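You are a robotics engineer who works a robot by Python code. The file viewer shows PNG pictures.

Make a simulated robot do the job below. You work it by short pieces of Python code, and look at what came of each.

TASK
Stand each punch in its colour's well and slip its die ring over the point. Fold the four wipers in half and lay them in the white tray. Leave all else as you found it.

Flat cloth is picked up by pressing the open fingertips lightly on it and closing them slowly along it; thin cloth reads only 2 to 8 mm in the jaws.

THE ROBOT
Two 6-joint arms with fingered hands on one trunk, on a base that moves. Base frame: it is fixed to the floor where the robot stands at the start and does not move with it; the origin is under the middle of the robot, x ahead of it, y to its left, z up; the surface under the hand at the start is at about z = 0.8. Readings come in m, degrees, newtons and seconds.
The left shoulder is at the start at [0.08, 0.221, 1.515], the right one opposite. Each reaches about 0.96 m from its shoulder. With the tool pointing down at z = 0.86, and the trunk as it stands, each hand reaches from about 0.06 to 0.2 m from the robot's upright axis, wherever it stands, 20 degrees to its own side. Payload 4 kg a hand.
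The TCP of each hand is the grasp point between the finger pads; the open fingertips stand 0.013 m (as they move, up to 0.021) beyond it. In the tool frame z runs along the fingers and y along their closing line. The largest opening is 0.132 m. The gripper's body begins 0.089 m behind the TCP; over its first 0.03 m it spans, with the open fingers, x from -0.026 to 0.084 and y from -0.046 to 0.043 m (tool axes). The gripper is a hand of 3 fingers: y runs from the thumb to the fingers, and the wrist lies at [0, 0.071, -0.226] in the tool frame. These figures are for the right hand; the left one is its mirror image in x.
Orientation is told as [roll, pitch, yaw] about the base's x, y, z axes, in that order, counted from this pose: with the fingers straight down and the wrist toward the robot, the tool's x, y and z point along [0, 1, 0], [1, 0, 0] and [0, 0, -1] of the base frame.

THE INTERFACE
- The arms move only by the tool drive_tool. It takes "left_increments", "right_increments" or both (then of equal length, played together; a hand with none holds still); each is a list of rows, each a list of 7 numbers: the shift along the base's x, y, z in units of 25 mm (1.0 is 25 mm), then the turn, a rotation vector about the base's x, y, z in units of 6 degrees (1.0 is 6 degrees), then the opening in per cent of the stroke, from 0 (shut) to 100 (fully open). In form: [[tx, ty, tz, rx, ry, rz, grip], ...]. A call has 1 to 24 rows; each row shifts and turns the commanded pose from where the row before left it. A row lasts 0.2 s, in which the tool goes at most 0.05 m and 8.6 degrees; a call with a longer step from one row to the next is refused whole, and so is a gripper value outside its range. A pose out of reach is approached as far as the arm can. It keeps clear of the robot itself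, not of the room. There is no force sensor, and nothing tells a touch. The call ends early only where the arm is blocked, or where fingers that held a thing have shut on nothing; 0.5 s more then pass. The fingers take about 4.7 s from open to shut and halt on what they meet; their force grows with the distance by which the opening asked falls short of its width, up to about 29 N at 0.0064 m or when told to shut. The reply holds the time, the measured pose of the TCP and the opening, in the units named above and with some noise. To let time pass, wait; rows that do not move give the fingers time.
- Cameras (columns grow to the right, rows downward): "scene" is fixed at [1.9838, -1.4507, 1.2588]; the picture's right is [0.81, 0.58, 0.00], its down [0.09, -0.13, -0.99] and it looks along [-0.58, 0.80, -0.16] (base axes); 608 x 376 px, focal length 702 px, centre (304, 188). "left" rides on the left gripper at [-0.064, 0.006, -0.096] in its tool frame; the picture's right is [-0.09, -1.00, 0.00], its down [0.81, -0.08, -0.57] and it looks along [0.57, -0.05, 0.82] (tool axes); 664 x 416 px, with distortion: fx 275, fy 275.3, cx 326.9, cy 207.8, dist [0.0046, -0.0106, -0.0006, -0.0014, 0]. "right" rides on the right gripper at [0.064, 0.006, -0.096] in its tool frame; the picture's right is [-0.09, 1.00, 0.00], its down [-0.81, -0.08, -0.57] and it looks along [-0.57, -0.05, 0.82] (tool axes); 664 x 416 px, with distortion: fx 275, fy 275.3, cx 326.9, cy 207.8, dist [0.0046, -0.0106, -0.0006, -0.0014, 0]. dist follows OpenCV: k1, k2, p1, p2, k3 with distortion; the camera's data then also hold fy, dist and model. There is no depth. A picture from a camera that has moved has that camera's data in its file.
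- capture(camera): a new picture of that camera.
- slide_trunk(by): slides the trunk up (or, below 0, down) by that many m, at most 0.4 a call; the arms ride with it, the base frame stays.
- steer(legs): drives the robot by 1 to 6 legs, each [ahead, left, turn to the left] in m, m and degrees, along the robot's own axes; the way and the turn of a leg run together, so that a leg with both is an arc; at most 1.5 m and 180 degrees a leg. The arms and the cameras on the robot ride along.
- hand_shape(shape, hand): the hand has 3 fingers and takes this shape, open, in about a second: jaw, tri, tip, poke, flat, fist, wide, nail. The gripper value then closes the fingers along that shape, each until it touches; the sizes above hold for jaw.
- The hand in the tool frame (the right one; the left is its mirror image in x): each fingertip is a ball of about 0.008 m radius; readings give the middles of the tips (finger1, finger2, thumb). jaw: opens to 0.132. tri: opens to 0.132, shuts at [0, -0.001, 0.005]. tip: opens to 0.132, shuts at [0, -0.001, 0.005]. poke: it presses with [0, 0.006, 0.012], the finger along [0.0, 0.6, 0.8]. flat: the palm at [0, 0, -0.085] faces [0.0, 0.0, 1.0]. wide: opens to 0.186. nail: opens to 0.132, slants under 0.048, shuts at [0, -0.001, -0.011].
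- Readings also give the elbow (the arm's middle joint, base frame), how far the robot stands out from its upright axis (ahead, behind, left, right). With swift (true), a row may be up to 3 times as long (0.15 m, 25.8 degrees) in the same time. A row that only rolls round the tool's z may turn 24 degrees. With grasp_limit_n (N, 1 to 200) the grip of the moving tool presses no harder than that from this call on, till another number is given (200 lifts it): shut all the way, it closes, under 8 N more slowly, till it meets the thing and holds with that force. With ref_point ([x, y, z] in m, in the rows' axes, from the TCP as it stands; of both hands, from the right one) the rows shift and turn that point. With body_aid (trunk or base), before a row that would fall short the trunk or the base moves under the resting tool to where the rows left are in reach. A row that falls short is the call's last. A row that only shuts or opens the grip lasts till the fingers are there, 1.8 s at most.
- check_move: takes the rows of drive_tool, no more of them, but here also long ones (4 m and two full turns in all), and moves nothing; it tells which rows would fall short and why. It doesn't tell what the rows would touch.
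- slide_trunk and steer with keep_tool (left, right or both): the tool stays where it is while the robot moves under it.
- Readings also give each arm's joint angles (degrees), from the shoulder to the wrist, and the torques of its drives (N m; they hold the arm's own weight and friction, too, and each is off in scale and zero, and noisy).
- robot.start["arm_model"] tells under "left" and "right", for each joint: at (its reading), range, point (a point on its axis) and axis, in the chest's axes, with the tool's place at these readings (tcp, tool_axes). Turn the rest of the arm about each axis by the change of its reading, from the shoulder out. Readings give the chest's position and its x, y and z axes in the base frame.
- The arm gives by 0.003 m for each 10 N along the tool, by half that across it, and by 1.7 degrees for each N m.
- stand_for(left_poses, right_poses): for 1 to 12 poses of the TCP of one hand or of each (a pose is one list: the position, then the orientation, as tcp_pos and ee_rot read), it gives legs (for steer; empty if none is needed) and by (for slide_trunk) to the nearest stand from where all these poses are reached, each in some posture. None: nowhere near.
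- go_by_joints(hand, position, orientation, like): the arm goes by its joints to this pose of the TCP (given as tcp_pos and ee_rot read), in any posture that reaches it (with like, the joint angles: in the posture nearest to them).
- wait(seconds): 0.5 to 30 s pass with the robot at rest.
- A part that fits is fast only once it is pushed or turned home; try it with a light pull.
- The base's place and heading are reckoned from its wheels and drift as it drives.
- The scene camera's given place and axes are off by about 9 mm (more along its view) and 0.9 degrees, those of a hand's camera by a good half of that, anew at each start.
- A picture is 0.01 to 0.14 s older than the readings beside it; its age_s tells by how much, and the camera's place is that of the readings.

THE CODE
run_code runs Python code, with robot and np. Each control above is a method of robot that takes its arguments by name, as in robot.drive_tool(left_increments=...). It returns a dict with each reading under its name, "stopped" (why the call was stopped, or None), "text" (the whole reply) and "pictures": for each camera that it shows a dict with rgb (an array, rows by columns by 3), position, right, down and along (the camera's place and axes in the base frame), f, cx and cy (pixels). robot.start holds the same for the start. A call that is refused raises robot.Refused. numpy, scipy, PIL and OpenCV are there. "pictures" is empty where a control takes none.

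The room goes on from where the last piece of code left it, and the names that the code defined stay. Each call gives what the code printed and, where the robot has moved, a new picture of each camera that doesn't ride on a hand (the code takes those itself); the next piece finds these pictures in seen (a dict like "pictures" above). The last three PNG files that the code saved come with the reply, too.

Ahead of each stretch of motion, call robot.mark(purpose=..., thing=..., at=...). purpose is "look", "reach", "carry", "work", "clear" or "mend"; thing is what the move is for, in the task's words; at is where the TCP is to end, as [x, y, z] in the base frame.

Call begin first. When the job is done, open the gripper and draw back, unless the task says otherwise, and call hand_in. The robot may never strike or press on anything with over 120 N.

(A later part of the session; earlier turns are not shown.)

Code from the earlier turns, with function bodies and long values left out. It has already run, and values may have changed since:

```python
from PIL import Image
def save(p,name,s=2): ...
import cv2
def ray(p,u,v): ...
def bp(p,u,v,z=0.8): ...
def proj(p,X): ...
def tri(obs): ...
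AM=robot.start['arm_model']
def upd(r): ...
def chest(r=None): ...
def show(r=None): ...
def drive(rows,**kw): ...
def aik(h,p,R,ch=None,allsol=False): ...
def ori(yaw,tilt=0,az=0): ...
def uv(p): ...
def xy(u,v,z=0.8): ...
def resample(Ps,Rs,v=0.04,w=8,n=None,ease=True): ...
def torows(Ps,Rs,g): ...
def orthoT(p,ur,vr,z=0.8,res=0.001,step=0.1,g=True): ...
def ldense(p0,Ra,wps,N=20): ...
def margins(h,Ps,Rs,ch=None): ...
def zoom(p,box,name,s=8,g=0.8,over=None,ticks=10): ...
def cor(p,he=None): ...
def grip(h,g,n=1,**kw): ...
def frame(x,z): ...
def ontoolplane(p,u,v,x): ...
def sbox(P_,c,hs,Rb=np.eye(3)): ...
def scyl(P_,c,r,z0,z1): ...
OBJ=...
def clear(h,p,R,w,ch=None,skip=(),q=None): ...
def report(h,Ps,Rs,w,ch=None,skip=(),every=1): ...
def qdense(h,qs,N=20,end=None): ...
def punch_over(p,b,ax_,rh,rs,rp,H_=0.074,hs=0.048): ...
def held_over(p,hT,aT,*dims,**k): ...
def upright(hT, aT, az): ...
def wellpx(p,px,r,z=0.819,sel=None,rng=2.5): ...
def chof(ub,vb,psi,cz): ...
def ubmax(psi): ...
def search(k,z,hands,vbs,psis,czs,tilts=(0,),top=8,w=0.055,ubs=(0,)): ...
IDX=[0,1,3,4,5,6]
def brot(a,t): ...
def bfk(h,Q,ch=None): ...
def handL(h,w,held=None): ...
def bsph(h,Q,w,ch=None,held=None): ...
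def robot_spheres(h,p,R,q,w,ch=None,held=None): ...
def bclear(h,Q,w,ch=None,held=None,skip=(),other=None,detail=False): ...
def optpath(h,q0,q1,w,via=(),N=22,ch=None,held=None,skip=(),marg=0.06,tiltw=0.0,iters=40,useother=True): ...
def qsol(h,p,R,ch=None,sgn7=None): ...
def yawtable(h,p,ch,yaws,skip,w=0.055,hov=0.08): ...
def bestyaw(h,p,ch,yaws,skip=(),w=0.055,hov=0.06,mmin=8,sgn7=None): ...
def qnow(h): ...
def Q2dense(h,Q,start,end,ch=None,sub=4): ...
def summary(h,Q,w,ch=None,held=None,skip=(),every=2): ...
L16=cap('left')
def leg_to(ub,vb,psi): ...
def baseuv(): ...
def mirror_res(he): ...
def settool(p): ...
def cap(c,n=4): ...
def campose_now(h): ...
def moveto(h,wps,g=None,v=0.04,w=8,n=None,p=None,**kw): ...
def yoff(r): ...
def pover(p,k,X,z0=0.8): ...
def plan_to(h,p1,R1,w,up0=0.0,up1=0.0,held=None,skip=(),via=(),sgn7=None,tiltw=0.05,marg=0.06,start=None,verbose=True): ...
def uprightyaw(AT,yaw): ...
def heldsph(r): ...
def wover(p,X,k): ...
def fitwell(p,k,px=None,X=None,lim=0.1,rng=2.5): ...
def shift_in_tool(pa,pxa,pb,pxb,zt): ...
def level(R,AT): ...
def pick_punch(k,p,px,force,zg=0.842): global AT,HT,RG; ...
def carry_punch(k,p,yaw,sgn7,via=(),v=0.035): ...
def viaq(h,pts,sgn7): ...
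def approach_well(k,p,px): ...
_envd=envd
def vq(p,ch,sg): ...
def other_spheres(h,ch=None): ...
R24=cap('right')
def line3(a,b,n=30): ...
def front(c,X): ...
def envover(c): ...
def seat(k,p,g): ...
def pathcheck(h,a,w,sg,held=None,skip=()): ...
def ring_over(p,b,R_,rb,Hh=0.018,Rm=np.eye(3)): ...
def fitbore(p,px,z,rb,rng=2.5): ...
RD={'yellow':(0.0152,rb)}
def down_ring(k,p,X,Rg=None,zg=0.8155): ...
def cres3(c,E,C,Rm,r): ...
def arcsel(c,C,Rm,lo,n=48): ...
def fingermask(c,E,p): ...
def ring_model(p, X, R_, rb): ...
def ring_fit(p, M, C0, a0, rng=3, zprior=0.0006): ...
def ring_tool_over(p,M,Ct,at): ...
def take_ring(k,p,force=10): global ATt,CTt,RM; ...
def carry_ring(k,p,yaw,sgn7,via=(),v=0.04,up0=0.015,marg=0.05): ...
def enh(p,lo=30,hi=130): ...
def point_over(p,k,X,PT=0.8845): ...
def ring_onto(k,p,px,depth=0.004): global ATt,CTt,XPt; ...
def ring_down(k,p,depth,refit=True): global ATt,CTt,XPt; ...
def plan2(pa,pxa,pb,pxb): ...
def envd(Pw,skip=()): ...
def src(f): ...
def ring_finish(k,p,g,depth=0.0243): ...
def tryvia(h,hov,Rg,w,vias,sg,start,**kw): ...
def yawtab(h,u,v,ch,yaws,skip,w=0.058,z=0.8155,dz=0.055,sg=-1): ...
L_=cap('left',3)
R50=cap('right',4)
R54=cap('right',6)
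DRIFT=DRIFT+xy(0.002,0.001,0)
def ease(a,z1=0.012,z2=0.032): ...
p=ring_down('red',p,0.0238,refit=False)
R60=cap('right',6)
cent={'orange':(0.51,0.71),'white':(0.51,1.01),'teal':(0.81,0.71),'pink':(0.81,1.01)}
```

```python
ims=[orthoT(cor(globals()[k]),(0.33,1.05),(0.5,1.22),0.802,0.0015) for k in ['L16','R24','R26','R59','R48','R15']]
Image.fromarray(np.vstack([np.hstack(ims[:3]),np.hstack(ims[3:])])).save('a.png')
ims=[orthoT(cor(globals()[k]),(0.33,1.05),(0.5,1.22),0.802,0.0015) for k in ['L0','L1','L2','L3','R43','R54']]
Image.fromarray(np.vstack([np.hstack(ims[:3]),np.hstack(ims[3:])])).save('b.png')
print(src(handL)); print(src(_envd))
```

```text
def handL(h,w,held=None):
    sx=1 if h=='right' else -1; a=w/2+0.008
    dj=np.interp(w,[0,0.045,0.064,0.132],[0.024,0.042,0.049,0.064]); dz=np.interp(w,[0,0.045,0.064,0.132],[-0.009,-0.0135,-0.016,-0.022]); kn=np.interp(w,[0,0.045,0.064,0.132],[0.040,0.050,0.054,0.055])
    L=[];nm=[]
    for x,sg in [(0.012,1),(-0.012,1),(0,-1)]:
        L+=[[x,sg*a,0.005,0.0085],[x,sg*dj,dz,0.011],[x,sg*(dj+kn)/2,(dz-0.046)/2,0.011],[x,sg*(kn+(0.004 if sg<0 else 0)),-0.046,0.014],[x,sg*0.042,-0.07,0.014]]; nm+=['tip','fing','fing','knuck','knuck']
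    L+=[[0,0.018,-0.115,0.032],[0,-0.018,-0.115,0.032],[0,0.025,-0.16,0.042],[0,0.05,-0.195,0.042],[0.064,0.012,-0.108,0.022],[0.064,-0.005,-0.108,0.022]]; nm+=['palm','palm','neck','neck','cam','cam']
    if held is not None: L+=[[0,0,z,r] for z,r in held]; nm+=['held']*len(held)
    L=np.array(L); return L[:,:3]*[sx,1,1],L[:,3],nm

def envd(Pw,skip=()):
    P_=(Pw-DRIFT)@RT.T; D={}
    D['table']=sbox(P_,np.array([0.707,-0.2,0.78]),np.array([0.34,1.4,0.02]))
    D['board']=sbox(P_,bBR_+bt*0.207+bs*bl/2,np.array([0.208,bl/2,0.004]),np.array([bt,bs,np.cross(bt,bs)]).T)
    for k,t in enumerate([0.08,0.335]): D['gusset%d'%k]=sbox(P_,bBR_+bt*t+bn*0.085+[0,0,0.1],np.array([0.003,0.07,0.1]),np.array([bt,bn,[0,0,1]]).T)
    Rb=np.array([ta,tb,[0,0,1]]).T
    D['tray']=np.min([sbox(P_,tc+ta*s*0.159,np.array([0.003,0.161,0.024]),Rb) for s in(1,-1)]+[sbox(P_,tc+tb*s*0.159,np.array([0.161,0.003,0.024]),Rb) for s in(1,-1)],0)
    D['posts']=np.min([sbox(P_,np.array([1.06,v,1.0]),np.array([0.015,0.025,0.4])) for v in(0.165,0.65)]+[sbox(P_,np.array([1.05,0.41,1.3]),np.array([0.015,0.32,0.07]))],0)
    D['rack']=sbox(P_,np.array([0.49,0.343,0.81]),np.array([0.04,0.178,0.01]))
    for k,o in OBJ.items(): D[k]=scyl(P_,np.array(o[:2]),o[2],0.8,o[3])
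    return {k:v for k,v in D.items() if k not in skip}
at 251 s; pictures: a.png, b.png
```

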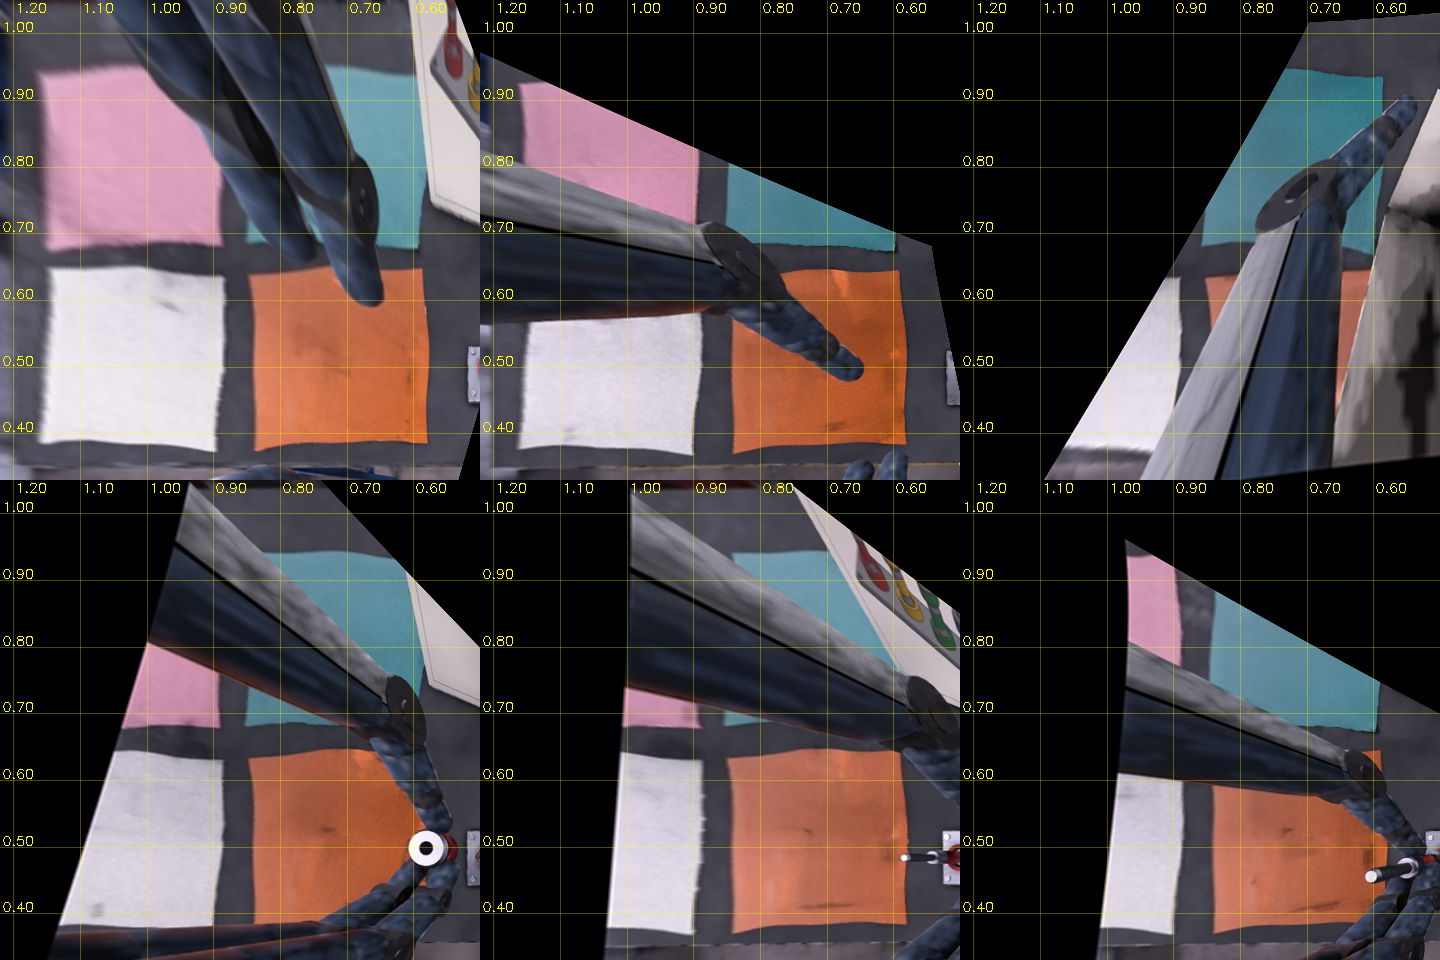

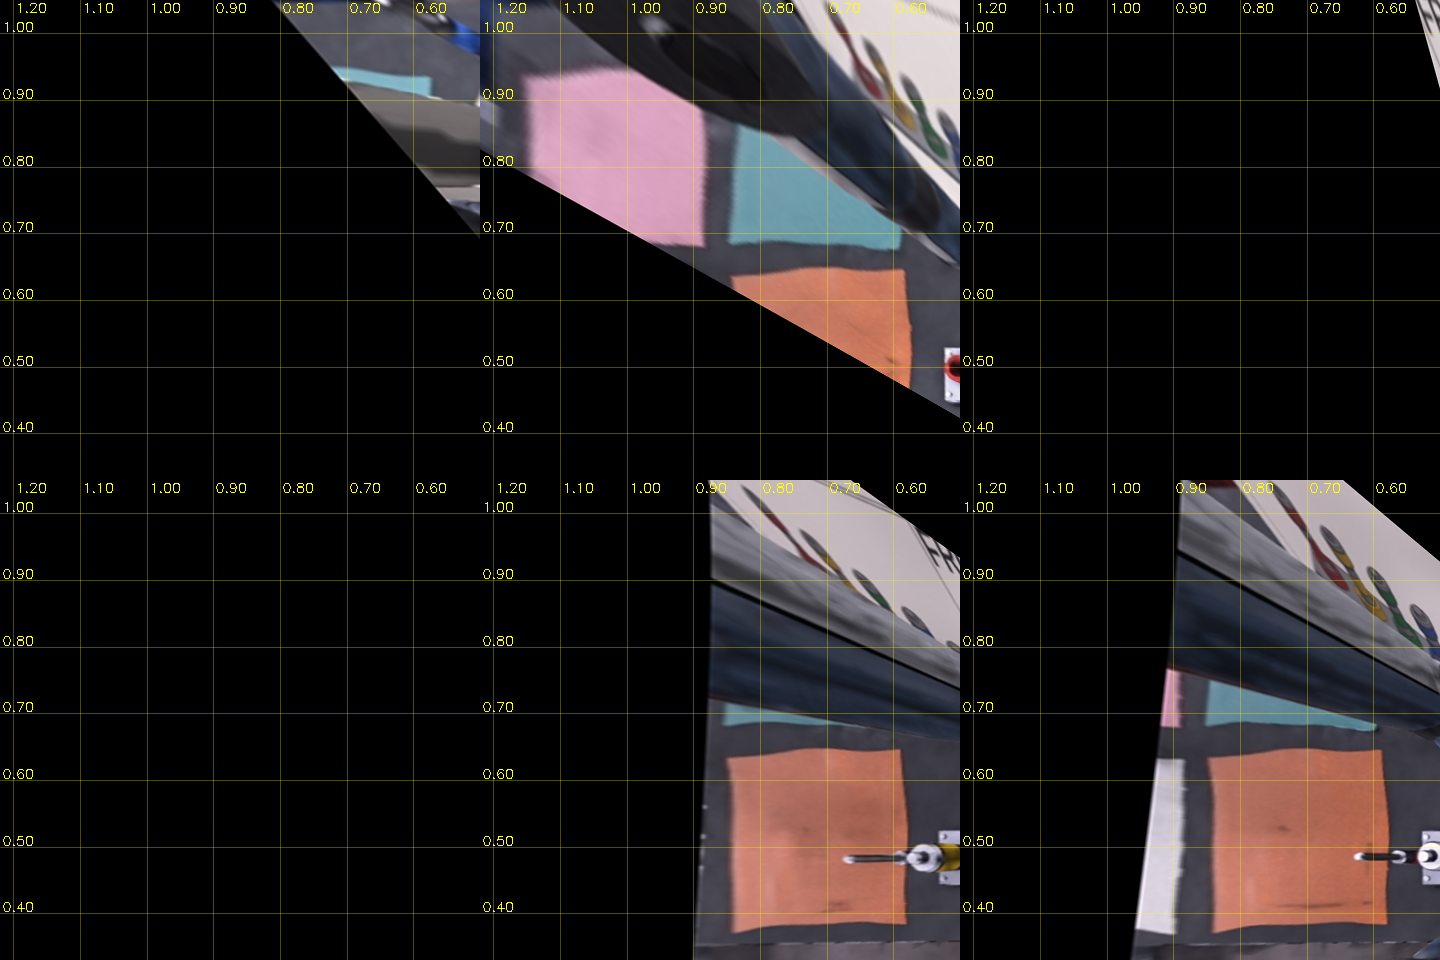

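```python
print(AM['right']['range'],AM['left']['range']); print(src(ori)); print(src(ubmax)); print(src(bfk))
def bestq(h,p,R,ch,sg=None):
    s=[(m,q) for m,q in aik(h,p,R,ch,allsol=True) if q[5]<0 and q[1]>-60 and (sg is None or q[6]*sg>0)]
    return max(s,key=lambda x:x[0]) if s else (-99,None)
def pairclear(ql,qr,w,ch):
    Cl,rl,_,_,_=bsph('left',ql[None],w,ch); Cr,rr,_,_,_=bsph('right',qr[None],w,ch)
    return (np.linalg.norm(Cl[0][:,None]-Cr[0][None],axis=2)-rl[:,None]-rr[None]).min()
HS=0.10
for cz in (1.5145,1.42):
  ch0=(np.array([0.003,0,cz]),np.eye(3))
  for yl,yr in [(0,0),(180,180)]:
    print('cz',cz,'yaws',yl,yr)
    for d in np.arange(0.15,0.76,0.1):
        o=[]
        for z in (0.814,1.0):
            ml,ql=bestq('left',[d,HS,z],ori(yl),ch0); mr,qr=bestq('right',[d,-HS,z],ori(yr),ch0)
            o.append((round(ml),round(mr),None if ql is None or qr is None else round(pairclear(ql,qr,0.05,ch0),3),None if qr is None else qr.round().tolist()))
        print('  d',round(d,2),o)
```

```text
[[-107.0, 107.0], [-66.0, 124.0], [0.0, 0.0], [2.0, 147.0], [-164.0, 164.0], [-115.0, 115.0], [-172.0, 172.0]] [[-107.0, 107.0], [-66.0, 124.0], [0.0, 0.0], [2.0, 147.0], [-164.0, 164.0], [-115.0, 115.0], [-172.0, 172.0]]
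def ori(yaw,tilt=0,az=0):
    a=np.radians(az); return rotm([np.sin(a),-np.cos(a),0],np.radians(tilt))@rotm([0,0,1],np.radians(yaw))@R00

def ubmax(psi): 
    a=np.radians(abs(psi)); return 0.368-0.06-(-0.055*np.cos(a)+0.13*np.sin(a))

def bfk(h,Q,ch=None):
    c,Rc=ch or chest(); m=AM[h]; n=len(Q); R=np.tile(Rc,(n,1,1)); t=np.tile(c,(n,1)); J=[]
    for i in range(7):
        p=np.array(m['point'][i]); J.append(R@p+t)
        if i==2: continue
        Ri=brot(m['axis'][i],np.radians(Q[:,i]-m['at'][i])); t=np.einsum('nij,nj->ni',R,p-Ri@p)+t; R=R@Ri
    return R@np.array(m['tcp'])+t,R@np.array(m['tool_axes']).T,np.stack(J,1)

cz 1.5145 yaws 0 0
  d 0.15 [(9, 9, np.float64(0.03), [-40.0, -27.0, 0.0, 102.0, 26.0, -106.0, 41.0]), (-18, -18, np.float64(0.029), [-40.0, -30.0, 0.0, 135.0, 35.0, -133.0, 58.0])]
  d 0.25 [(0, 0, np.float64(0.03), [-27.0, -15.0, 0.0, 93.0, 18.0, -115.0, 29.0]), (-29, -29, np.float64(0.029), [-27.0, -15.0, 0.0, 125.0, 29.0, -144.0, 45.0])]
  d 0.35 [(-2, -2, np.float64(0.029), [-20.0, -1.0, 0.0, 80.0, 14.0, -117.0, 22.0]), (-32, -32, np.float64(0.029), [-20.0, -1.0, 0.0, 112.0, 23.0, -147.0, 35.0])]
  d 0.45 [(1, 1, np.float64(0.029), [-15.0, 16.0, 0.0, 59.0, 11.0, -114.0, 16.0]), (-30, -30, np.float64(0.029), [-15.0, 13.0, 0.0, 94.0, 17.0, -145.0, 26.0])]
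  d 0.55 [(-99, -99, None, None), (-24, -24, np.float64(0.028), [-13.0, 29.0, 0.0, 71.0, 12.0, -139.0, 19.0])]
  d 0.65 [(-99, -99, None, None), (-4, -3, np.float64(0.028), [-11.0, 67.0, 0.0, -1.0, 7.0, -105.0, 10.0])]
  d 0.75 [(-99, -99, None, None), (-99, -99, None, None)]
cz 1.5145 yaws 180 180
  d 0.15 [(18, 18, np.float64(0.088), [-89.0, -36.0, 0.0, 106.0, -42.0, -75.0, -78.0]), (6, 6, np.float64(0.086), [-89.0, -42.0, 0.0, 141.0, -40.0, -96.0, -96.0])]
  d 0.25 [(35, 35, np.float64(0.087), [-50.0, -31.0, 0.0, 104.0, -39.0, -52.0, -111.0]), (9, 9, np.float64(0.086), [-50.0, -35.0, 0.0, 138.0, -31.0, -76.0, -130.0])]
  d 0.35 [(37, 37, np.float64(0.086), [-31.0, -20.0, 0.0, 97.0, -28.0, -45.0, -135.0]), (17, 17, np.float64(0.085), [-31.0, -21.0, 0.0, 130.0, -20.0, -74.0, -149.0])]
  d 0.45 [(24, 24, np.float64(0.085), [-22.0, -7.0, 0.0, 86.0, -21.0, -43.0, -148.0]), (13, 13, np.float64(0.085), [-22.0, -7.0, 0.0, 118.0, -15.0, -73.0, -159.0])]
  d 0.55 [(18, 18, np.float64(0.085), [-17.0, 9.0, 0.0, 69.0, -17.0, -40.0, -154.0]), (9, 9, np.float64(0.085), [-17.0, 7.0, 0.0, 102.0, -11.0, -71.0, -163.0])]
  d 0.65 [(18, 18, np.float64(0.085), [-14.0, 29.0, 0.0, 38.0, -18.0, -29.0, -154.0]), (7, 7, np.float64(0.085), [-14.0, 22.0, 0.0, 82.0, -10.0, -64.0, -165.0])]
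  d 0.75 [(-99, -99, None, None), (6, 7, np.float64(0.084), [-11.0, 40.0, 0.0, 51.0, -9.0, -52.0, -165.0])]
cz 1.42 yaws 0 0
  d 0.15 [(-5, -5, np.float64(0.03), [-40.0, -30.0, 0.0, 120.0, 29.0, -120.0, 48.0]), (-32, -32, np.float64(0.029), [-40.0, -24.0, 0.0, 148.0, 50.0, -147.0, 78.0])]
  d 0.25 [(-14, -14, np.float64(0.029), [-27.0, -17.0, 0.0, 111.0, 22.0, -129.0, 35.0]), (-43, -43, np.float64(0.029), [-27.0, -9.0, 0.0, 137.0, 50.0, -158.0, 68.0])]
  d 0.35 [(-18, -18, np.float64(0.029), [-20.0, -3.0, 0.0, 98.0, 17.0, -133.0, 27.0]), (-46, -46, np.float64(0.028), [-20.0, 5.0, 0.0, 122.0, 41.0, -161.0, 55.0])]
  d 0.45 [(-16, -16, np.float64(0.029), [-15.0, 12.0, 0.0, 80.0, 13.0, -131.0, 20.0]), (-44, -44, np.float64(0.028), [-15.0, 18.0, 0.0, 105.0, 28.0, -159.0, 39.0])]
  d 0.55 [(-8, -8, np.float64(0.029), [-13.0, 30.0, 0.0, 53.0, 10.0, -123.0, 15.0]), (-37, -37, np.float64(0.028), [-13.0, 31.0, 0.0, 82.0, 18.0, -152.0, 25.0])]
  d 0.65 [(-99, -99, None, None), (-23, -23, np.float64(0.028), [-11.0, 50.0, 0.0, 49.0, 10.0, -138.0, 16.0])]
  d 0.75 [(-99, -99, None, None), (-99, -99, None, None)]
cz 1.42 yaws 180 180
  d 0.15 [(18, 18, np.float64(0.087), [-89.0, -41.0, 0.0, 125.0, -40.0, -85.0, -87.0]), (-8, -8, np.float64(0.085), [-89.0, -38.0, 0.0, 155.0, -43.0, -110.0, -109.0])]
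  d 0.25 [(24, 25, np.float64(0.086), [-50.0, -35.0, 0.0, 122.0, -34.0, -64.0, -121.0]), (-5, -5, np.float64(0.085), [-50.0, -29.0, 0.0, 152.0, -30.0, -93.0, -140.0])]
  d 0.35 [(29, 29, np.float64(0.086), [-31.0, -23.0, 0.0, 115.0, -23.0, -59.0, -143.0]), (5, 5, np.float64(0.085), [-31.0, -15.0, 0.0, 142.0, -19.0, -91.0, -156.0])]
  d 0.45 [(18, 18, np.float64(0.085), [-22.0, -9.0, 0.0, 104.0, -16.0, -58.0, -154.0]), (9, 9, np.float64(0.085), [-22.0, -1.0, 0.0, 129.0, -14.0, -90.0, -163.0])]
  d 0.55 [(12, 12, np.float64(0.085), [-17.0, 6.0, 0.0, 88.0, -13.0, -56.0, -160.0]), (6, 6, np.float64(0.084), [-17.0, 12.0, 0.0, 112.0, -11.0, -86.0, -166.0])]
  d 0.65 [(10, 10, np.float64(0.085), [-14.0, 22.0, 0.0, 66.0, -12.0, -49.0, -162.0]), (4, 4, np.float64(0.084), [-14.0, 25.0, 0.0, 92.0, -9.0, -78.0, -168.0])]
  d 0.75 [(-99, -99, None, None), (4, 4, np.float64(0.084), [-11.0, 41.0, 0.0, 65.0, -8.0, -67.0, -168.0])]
at 251 s; pictures: none, as the robot has not moved
```

```python
HS=0.09; TOE=8
for cz in (1.40,1.36):
    ch0=(np.array([0.003,0,cz]),np.eye(3)); print('cz',cz)
    for d,z,t in [(0.47,0.813,0),(0.47,0.95,0),(0.47,1.04,0),(0.47,1.04,15),(0.62,0.83,35),(0.62,0.83,-35),(0.48,0.92,0),(0.76,0.92,0),(0.77,0.813,0),(0.77,0.95,0),(0.77,1.04,0)]:
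        mr,qr=bestq('right',[d,-HS,z],ori(180-TOE,t,0),ch0,-1); ml,ql=bestq('left',[d,HS,z],ori(180+TOE,t,0),ch0,-1)
        print('  ',d,z,t,round(mr),round(ml),None if qr is None else (qr.round().tolist(),round(pairclear(ql,qr,0.06,ch0),3)))
print('tool z at tilt +35',ori(180,35,0)[:,2])
c_=cor(L_)
for px in [(0,135),(160,220),(330,302),(440,355),(560,381),(660,383)]: print(px,uv(bp(c_,*px,0.0)-DRIFT).round(2))
zoom(R50,(300,200,380,300),'a.png',8); save(L16,'b.png'); save(R24,'c.png')
```

```text
cz 1.4
   0.47 0.813 0 27 27 ([-24.0, -5.0, 0.0, 103.0, -22.0, -65.0, -145.0], np.float64(0.045))
   0.47 0.95 0 19 18 ([-24.0, 1.0, 0.0, 121.0, -20.0, -86.0, -153.0], np.float64(0.045))
   0.47 1.04 0 13 13 ([-24.0, 9.0, 0.0, 129.0, -20.0, -101.0, -159.0], np.float64(0.045))
   0.47 1.04 15 11 11 ([-28.0, -1.0, 0.0, 136.0, -28.0, -85.0, -154.0], np.float64(0.045))
   0.62 0.83 35 60 60 ([-22.0, 1.0, 0.0, 87.0, -63.0, -29.0, -108.0], np.float64(0.046))
   0.62 0.83 -35 14 13 ([-13.0, 52.0, 0.0, 20.0, -7.0, -68.0, -158.0], np.float64(0.045))
   0.48 0.92 0 20 20 ([-23.0, 0.0, 0.0, 117.0, -20.0, -81.0, -152.0], np.float64(0.045))
   0.76 0.92 0 17 17 ([-13.0, 43.0, 0.0, 52.0, -16.0, -57.0, -155.0], np.float64(0.045))
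   0.77 0.813 0 -99 -99 None
   0.77 0.95 0 16 16 ([-13.0, 45.0, 0.0, 52.0, -15.0, -60.0, -156.0], np.float64(0.045))
   0.77 1.04 0 12 12 ([-13.0, 48.0, 0.0, 62.0, -14.0, -73.0, -160.0], np.float64(0.045))
cz 1.36
   0.47 0.813 0 24 24 ([-24.0, -4.0, 0.0, 109.0, -21.0, -71.0, -148.0], np.float64(0.045))
   0.47 0.95 0 16 16 ([-24.0, 4.0, 0.0, 125.0, -20.0, -93.0, -156.0], np.float64(0.045))
   0.47 1.04 0 7 7 ([-24.0, 14.0, 0.0, 131.0, -21.0, -108.0, -162.0], np.float64(0.045))
   0.47 1.04 15 8 8 ([-28.0, 4.0, 0.0, 139.0, -27.0, -93.0, -158.0], np.float64(0.045))
   0.62 0.83 35 53 53 ([-22.0, 0.0, 0.0, 94.0, -54.0, -33.0, -119.0], np.float64(0.045))
   0.62 0.83 -35 12 12 ([-13.0, 45.0, 0.0, 39.0, -6.0, -81.0, -160.0], np.float64(0.045))
   0.48 0.92 0 18 17 ([-23.0, 3.0, 0.0, 121.0, -19.0, -88.0, -154.0], np.float64(0.045))
   0.76 0.92 0 15 15 ([-13.0, 43.0, 0.0, 58.0, -15.0, -64.0, -157.0], np.float64(0.045))
   0.77 0.813 0 24 24 ([-13.0, 50.0, 0.0, 27.0, -21.0, -40.0, -148.0], np.float64(0.045))
   0.77 0.95 0 14 14 ([-13.0, 46.0, 0.0, 58.0, -14.0, -66.0, -158.0], np.float64(0.045))
   0.77 1.04 0 11 11 ([-13.0, 50.0, 0.0, 65.0, -14.0, -77.0, -161.0], np.float64(0.045))
tool z at tilt +35 [ 0.5736  0.     -0.8192]
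(0, 135) [0.88 3.44 0.  ]
(160, 220) [-0.23  3.48  0.  ]
(330, 302) [-2.29  3.38  0.  ]
(440, 355) [-4.8   3.26  0.  ]
(560, 381) [-6.46  2.01  0.  ]
(660, 383) [-6.4   0.79  0.  ]
at 251 s; pictures: a.png, b.png, c.png
```

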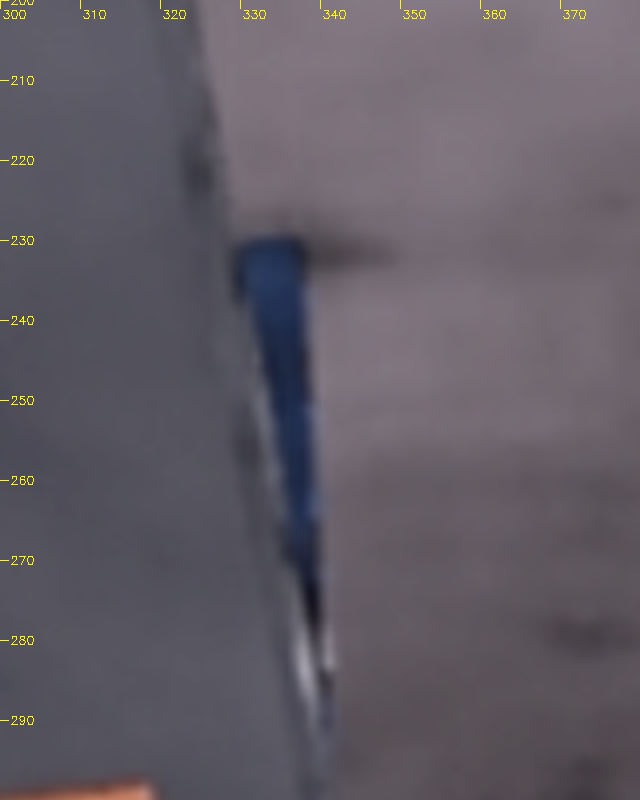

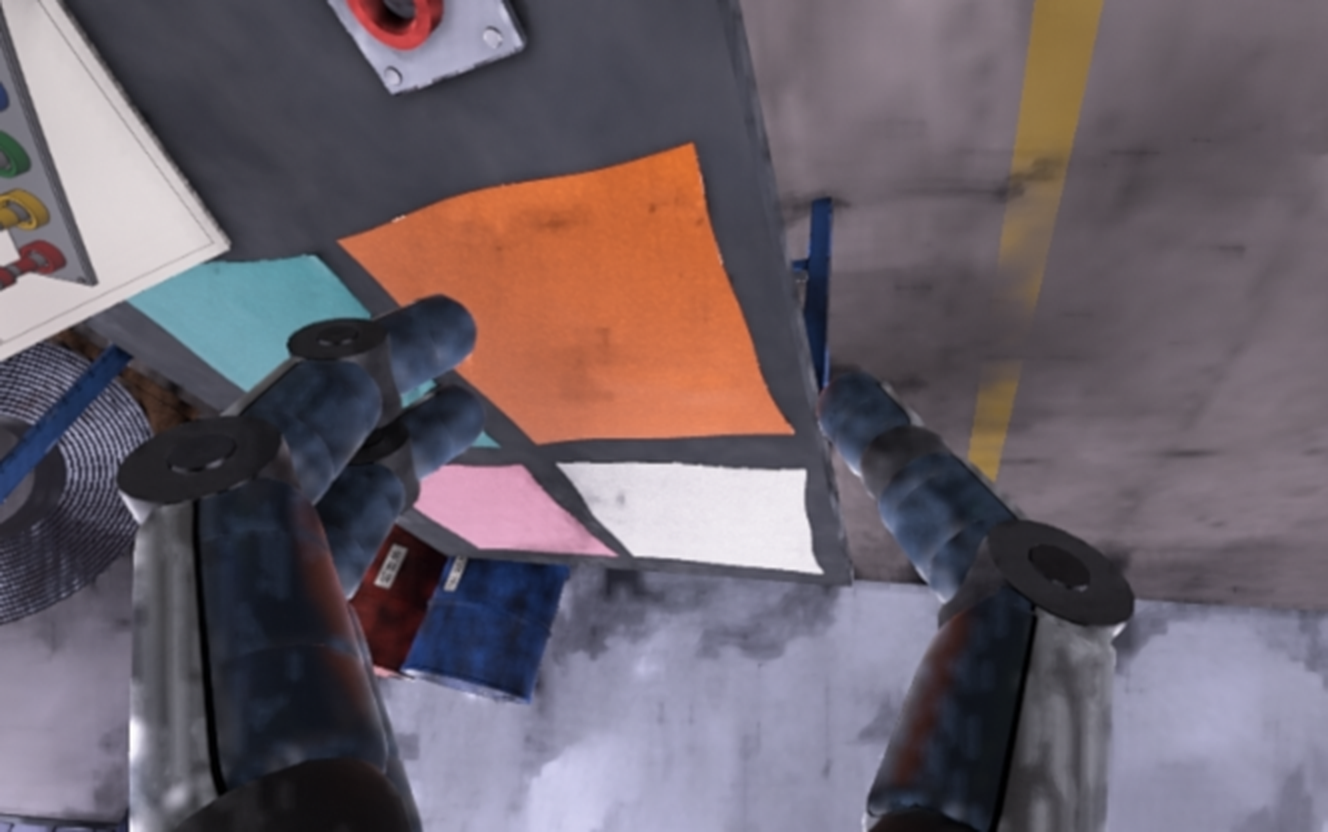

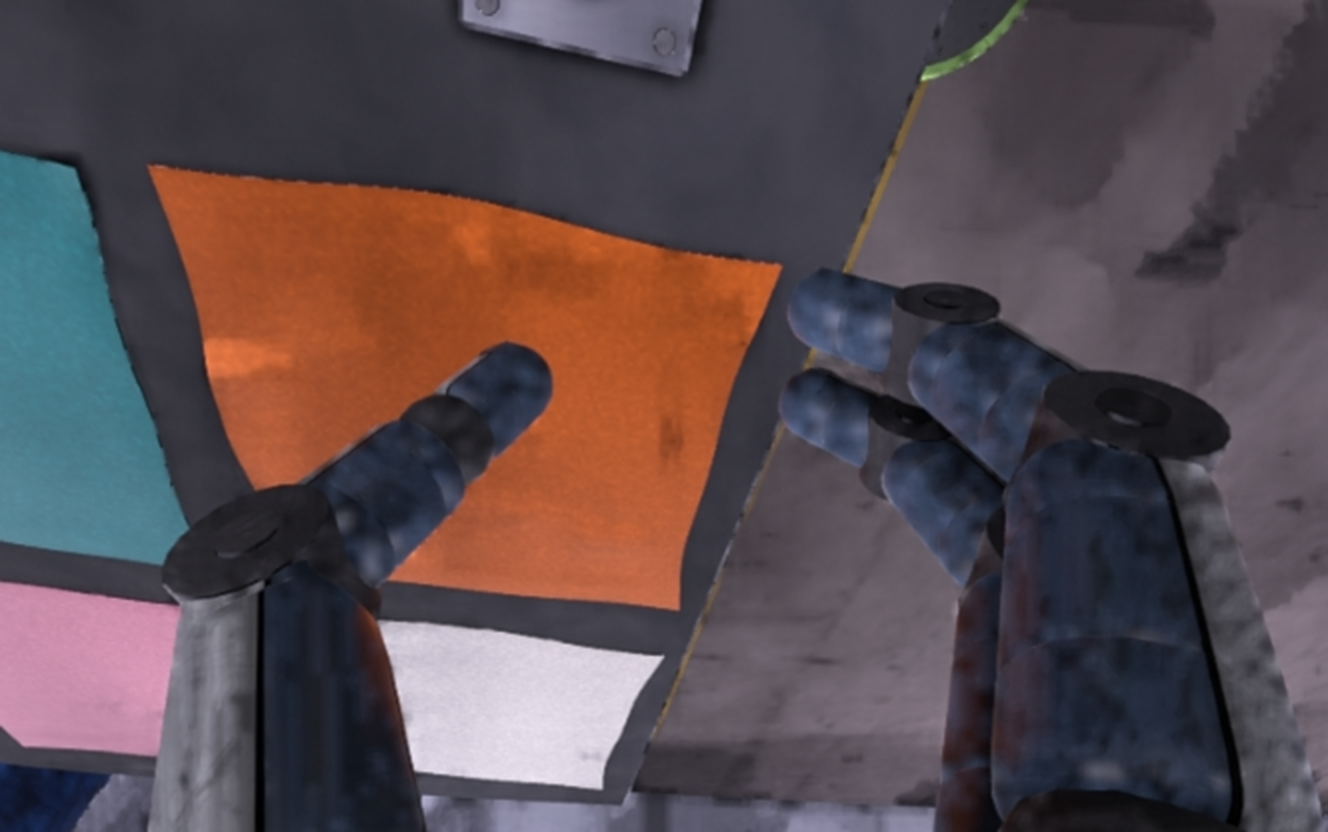

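```python
print('leg foot',uv(bp(cor(R50),338,230,0.0)-DRIFT),uv(bp(cor(R50),330,230,0.0)-DRIFT),uv(bp(cor(L16),416,99,0.0)),uv(bp(cor(L16),406,100,0.0)))
print('orange L16',[uv(bp(cor(L16),*px,0.802)).round(4) for px in [(346.5,71.5),(169,121),(269,222),(397,217)]])
print('orange R24',[uv(bp(cor(R24),*px,0.802)).round(4) for px in [(390,132.5),(74,82.5),(339.5,305)]])
print('orange R54',[uv(bp(cor(R54),*px,0.802)-DRIFT).round(4) for px in [(419,310.5),(233,325.5),(275,400.5),(410,392.5)]])
print(DRIFT, uv(DRIFT))
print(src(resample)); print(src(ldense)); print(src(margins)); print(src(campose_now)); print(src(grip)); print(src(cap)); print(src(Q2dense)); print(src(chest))
```

```text
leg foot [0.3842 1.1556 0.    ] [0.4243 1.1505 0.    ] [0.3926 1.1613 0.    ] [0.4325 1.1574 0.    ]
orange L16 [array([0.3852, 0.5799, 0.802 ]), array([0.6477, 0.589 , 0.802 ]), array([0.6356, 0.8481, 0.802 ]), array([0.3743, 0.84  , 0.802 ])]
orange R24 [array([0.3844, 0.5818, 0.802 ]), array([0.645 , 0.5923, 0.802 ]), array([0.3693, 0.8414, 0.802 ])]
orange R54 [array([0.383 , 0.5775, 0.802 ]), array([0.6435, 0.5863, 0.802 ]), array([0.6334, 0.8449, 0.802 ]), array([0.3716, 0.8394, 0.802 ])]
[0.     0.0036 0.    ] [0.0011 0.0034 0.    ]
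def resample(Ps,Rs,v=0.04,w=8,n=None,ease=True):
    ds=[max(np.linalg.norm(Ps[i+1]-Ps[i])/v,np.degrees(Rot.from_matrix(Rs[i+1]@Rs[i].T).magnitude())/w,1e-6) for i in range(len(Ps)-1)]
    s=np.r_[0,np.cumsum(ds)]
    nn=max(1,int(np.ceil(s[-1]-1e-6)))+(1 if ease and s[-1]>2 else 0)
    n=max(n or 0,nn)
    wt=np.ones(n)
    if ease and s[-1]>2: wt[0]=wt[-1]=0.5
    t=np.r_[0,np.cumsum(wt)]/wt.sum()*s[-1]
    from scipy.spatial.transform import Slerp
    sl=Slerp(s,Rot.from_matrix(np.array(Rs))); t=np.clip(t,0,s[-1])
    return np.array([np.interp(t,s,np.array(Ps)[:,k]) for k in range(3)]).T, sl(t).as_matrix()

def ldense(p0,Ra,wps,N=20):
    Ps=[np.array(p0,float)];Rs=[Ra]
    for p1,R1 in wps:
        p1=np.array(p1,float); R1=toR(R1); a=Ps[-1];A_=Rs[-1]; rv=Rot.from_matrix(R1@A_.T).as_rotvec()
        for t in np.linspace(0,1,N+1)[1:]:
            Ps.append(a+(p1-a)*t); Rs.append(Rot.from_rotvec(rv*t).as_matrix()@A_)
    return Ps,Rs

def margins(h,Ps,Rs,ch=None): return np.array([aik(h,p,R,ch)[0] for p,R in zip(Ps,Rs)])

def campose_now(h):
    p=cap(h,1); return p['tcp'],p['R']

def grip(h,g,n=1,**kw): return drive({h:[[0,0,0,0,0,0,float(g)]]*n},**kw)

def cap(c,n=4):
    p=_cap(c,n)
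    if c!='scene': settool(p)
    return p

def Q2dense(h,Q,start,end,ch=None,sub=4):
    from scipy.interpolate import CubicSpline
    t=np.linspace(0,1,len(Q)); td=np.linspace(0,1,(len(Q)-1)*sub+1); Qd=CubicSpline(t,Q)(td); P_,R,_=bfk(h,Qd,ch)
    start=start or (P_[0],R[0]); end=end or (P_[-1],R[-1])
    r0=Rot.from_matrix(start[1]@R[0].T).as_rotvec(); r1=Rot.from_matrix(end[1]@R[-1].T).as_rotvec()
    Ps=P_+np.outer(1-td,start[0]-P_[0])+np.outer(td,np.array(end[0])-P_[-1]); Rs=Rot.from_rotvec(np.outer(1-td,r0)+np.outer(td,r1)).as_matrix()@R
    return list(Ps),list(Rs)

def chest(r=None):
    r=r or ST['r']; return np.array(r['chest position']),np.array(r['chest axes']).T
at 251 s; pictures: none, as the robot has not moved
```

```python
HH=('left','right'); SG={'left':1,'right':-1}
def pairpose(c,phi,z,hs=None,tilt=0,toe=None):
    # c: middle between the hands (base frame), phi: heading (deg, base frame) square to the fold line
    hs=HS if hs is None else hs; toe=TOE if toe is None else toe
    a=np.radians(phi); l=np.array([-np.sin(a),np.cos(a),0])
    return {h:(np.r_[c[:2],z]+SG[h]*hs*l,ori(phi+180+SG[h]*toe,tilt,phi)) for h in HH}
def relpose(d,z,tilt=0,hs=None):
    c,Rc=chest(); phi=np.degrees(np.arctan2(Rc[1,0],Rc[0,0])); return pairpose(c+Rc[:,0]*(d-0.003),phi,z,hs,tilt)
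def paircheck(A,w,ch=None,skip=(),verbose=True):
    Q={h:np.array([qsol(h,p,R,ch,-1) for p,R in zip(*A[h])]) for h in HH}
    pcs=[round(float(pairclear(a,b,w,ch)),3) for a,b in zip(Q['left'],Q['right'])]
    out={'pair':min(pcs)}
    for h in HH:
        rg=np.array(AM[h]['range']); out[h]=(min(bclear(h,Q[h],w,ch,skip=skip,detail=True)),float(np.minimum(Q[h]-rg[:,0],rg[:,1]-Q[h])[:,IDX].min().round(1)),float(np.abs(np.diff(Q[h],axis=0)).max().round(1)) if len(Q[h])>1 else 0)
    if verbose: print(len(pcs)-1,'rows',out)
    return Q,pcs
T=relpose(0.47,1.10)
Dr=ldense(R60['tcp'],R60['R'],[(R60['tcp']+[0,0,0.04],R60['R'])],N=6)
qa=qsol('right',Dr[0][-1],Dr[1][-1],None,-1); qb=qsol('right',*T['right'],None,-1)
Q,_=optpath('right',qa,qb,0.055,useother=False,marg=0.07); D2=Q2dense('right',Q,(Dr[0][-1],Dr[1][-1]),T['right'])
Dr=(Dr[0][:-1]+D2[0],Dr[1][:-1]+D2[1])
pl=cap('left',1); qa=qsol('left',pl['tcp'],pl['R'],None,-1); qb=qsol('left',*T['left'],None,-1)
Q,_=optpath('left',qa,qb,0.06,useother=False,marg=0.08); Dl=Q2dense('left',Q,(pl['tcp'],pl['R']),T['left']); summary('left',Q,0.06,every=3)
al=resample(*Dl,v=0.047,w=8.2); n=len(al[0])-1; ar=resample(*Dr,v=0.022,w=6); print(n,len(ar[0])-1)
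ar=(list(ar[0])+[ar[0][-1]]*(n+1-len(ar[0])),list(ar[1])+[ar[1][-1]]*(n+1-len(ar[1])))
A={'left':al,'right':ar}; Q,pcs=paircheck(A,0.06,skip=['p_red']); print(pcs)
print(np.round([uv(p-DRIFT) for p in ar[0]],3))
```

```text
[-0.163  0.946  0.993] tilt 20 (0.251, 'column', 'elbow') 15
   [-0.051  0.897  0.999] tilt 13 (0.197, 'column', 'elbow') 21
   [0.059 0.84  1.009] tilt 7 (0.146, 'column', 'elbow') 20
   [0.164 0.778 1.023] tilt 1 (0.103, 'column', 'elbow') 19
   [0.264 0.71  1.04 ] tilt 3 (0.08, 'column', 'elbow') 17
   [0.358 0.636 1.058] tilt 4 (0.038, 'other', 'knuck') 15
   [0.447 0.554 1.078] tilt 3 (-0.038, 'other', 'fing') 16
   [0.532 0.465 1.1  ] tilt 0 (0.014, 'other', 'fing') 16
  min (-0.041, 'other', 'fing') joint margin 14.6
25 17
25 rows {'pair': 0.045, 'left': ((0.079, 'column', 'elbow'), 14.4, 6.2), 'right': ((0.041, 'p_yellow', 'tip'), 16.5, 4.5)}
[0.258, 0.246, 0.225, 0.211, 0.204, 0.203, 0.208, 0.216, 0.223, 0.23, 0.238, 0.248, 0.257, 0.268, 0.278, 0.272, 0.264, 0.246, 0.219, 0.192, 0.165, 0.139, 0.112, 0.085, 0.058, 0.045]
[[0.485 0.477 0.874]
 [0.485 0.477 0.885]
 [0.485 0.477 0.905]
 [0.486 0.474 0.926]
 [0.489 0.469 0.946]
 [0.494 0.461 0.964]
 [0.501 0.45  0.98 ]
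 [0.51  0.437 0.994]
 [0.519 0.423 1.006]
 [0.529 0.409 1.018]
 [0.539 0.394 1.029]
 [0.548 0.379 1.04 ]
 [0.558 0.364 1.051]
 [0.567 0.349 1.062]
 [0.576 0.334 1.073]
 [0.585 0.319 1.084]
 [0.594 0.304 1.095]
 [0.598 0.296 1.1  ]
 [0.598 0.296 1.1  ]
 [0.598 0.296 1.1  ]
 [0.598 0.296 1.1  ]
 [0.598 0.296 1.1  ]
 [0.598 0.296 1.1  ]
 [0.598 0.296 1.1  ]
 [0.598 0.296 1.1  ]
 [0.598 0.296 1.1  ]]
at 251 s; pictures: none, as the robot has not moved
```

```python
al=resample(*Dl,v=0.0492,w=8.5); n=len(al[0])-1; print(n)
ar=resample(*Dr,v=0.022,w=6); ar=(list(ar[0])+[ar[0][-1]]*(n+1-len(ar[0])),list(ar[1])+[ar[1][-1]]*(n+1-len(ar[1])))
GO=46
rows={'left':torows(*al,GO),'right':torows(*ar,np.r_[[40]*4,[GO]*(n-4)])}
t=robot.check_move(left_increments=rows['left'][:24],right_increments=rows['right'][:24])['text']; print(t[:400])
assert t.startswith('every row')
robot.mark(purpose='reach',thing='orange wiper',at=(xy(0.51,0.62,0.8135)+DRIFT).tolist())
drive(rows); show()
upd(robot.steer(legs=[leg_to(0.04,0.712,0)])); show(); print(baseuv())
PL=cap('left',4); PR=cap('right',4); save(PL,'a.png'); save(PR,'b.png')
```

```text
24
every row is in reach
left fingertips at the last pose, as now bent (base frame): [[0.334, 0.574, 1.096], [0.351, 0.558, 1.096], [0.409, 0.636, 1.096]]
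right fingertips at the last pose, as now bent (base frame): [[0.461, 0.432, 1.095], [0.449, 0.453, 1.095], [0.514, 0.478, 1.096]]
t 257.2 stopped None base [0.0672, 0.2321, 38.8] chest z 1.5145
  left [0.3763, 0.6007, 1.1006] [-0.2, 0.0, -133.2] w 0.0605 q [-23.7, 3.0, 0.0, 125.8, -19.9, -93.1, -155.9]
  right [0.4841, 0.4599, 1.0997] [-0.1, 0.0, -149.2] w 0.0603 q [-24.7, 2.6, 0.0, 126.1, -20.3, -93.1, -155.0]
t 260.5 stopped None base [-0.1659, 0.6993, 15.8] chest z 1.5145
  left [0.2597, 0.9147, 1.1009] [-0.2, 0.0, -156.1] w 0.0605 q [-23.8, 3.0, 0.0, 125.9, -19.9, -93.2, -155.9]
  right [0.305, 0.7433, 1.0998] [-0.2, 0.0, -172.0] w 0.0603 q [-24.6, 2.6, 0.0, 126.2, -20.3, -93.2, -155.1]
(array([0.0435, 0.7139]), -1.1)
at 260 s; pictures: scene, a.png, b.png
```

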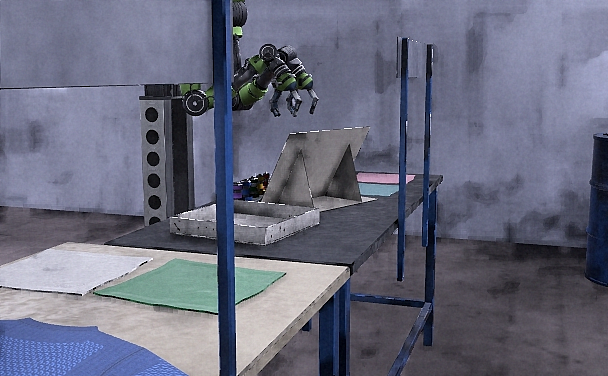

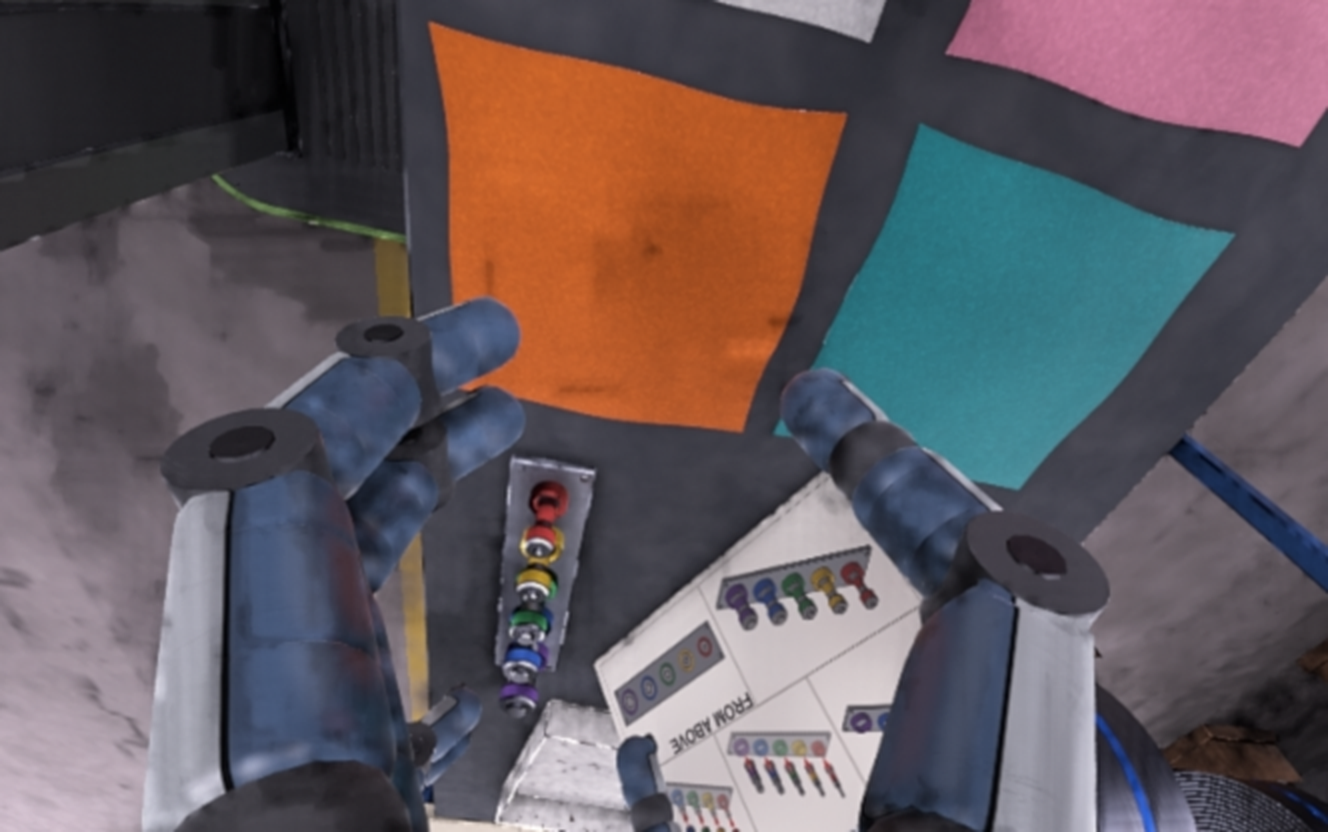

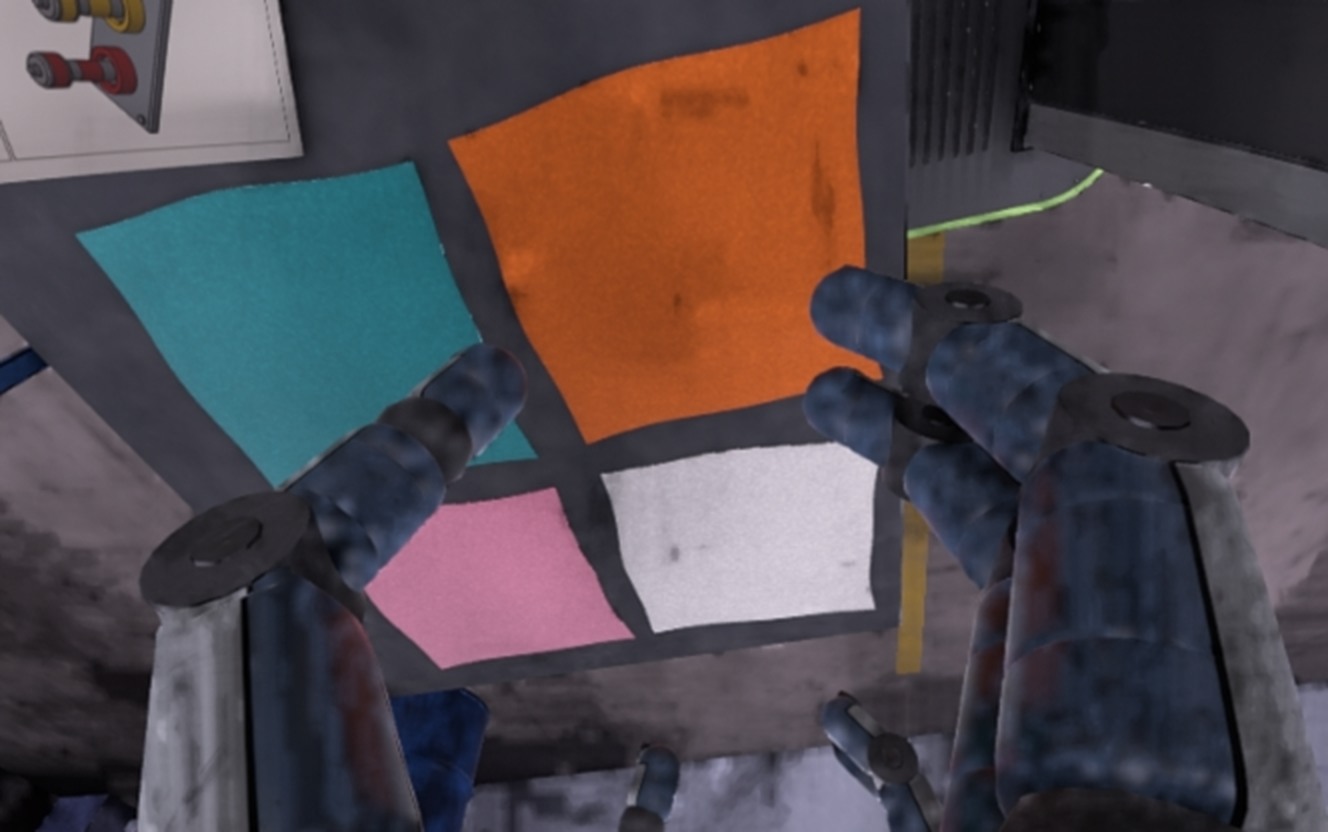

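```python
def subc(p,px,win=4):
    g=cv2.cvtColor(p['rgb'],cv2.COLOR_RGB2GRAY) ; g=p['rgb'].max(2).astype(np.float32)
    c=np.array([[px]],np.float32); cv2.cornerSubPix(g,c,(win,win),(-1,-1),(3,30,0.01)); return c[0,0].astype(float)
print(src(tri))
pairs={'o_NL':((214.5,11),(440,189)),'o_FL':((423,56.5),(294,221.5)),'o_FR':((371,215.5),(224,70.5)),'t_NL':((460,62),(268,229)),'t_NR':((387,217),(206,81)),'t_FR':((510,244),(38,117.5)),'w_FR':((435,21),(300.5,237)),'p_NR':((473,26.5),(277.5,244))}
for k,(a_,b_) in pairs.items():
    a2=subc(PL,a_); b2=subc(PR,b_); X_=tri([(cor(PL),*a2),(cor(PR),*b2)]) if False else None
    A_=np.zeros((3,3)); bb=np.zeros(3)
    for c_,px in((cor(PL),a2),(cor(PR),b2)):
        d=ray(c_,*px); d=d/np.linalg.norm(d); M_=np.eye(3)-np.outer(d,d); A_+=M_; bb+=M_@c_['position']
    X_=np.linalg.solve(A_,bb); print(k,a2.round(1),b2.round(1),uv(X_-DRIFT).round(4),uv(bp(cor(PL),*a2,0.802)-DRIFT).round(4)[:2],uv(bp(cor(PR),*b2,0.802)-DRIFT).round(4)[:2])
ims=[orthoT(cor(p_),(0.33,1.05),(0.3,1.22),0.802,0.0012) for p_ in (PL,PR)]
Image.fromarray(np.hstack(ims)).save('a.png')
```

```text
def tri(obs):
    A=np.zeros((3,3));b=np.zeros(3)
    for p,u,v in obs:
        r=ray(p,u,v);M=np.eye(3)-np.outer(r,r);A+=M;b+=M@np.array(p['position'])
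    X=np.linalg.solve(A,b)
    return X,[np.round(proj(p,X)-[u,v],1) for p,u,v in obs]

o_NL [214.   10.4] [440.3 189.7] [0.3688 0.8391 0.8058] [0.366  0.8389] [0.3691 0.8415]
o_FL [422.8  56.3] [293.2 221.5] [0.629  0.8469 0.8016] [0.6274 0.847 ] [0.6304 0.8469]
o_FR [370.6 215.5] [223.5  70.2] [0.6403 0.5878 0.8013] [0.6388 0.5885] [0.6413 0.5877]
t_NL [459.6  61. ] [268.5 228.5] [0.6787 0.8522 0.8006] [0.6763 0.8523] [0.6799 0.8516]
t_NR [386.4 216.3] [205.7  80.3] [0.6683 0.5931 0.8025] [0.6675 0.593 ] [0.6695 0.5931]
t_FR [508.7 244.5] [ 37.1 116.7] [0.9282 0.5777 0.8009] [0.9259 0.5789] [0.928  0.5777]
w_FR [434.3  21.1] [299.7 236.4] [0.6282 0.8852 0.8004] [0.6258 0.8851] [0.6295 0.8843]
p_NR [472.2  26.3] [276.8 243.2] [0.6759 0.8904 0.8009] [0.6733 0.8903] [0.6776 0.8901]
at 260 s; pictures: a.png
```

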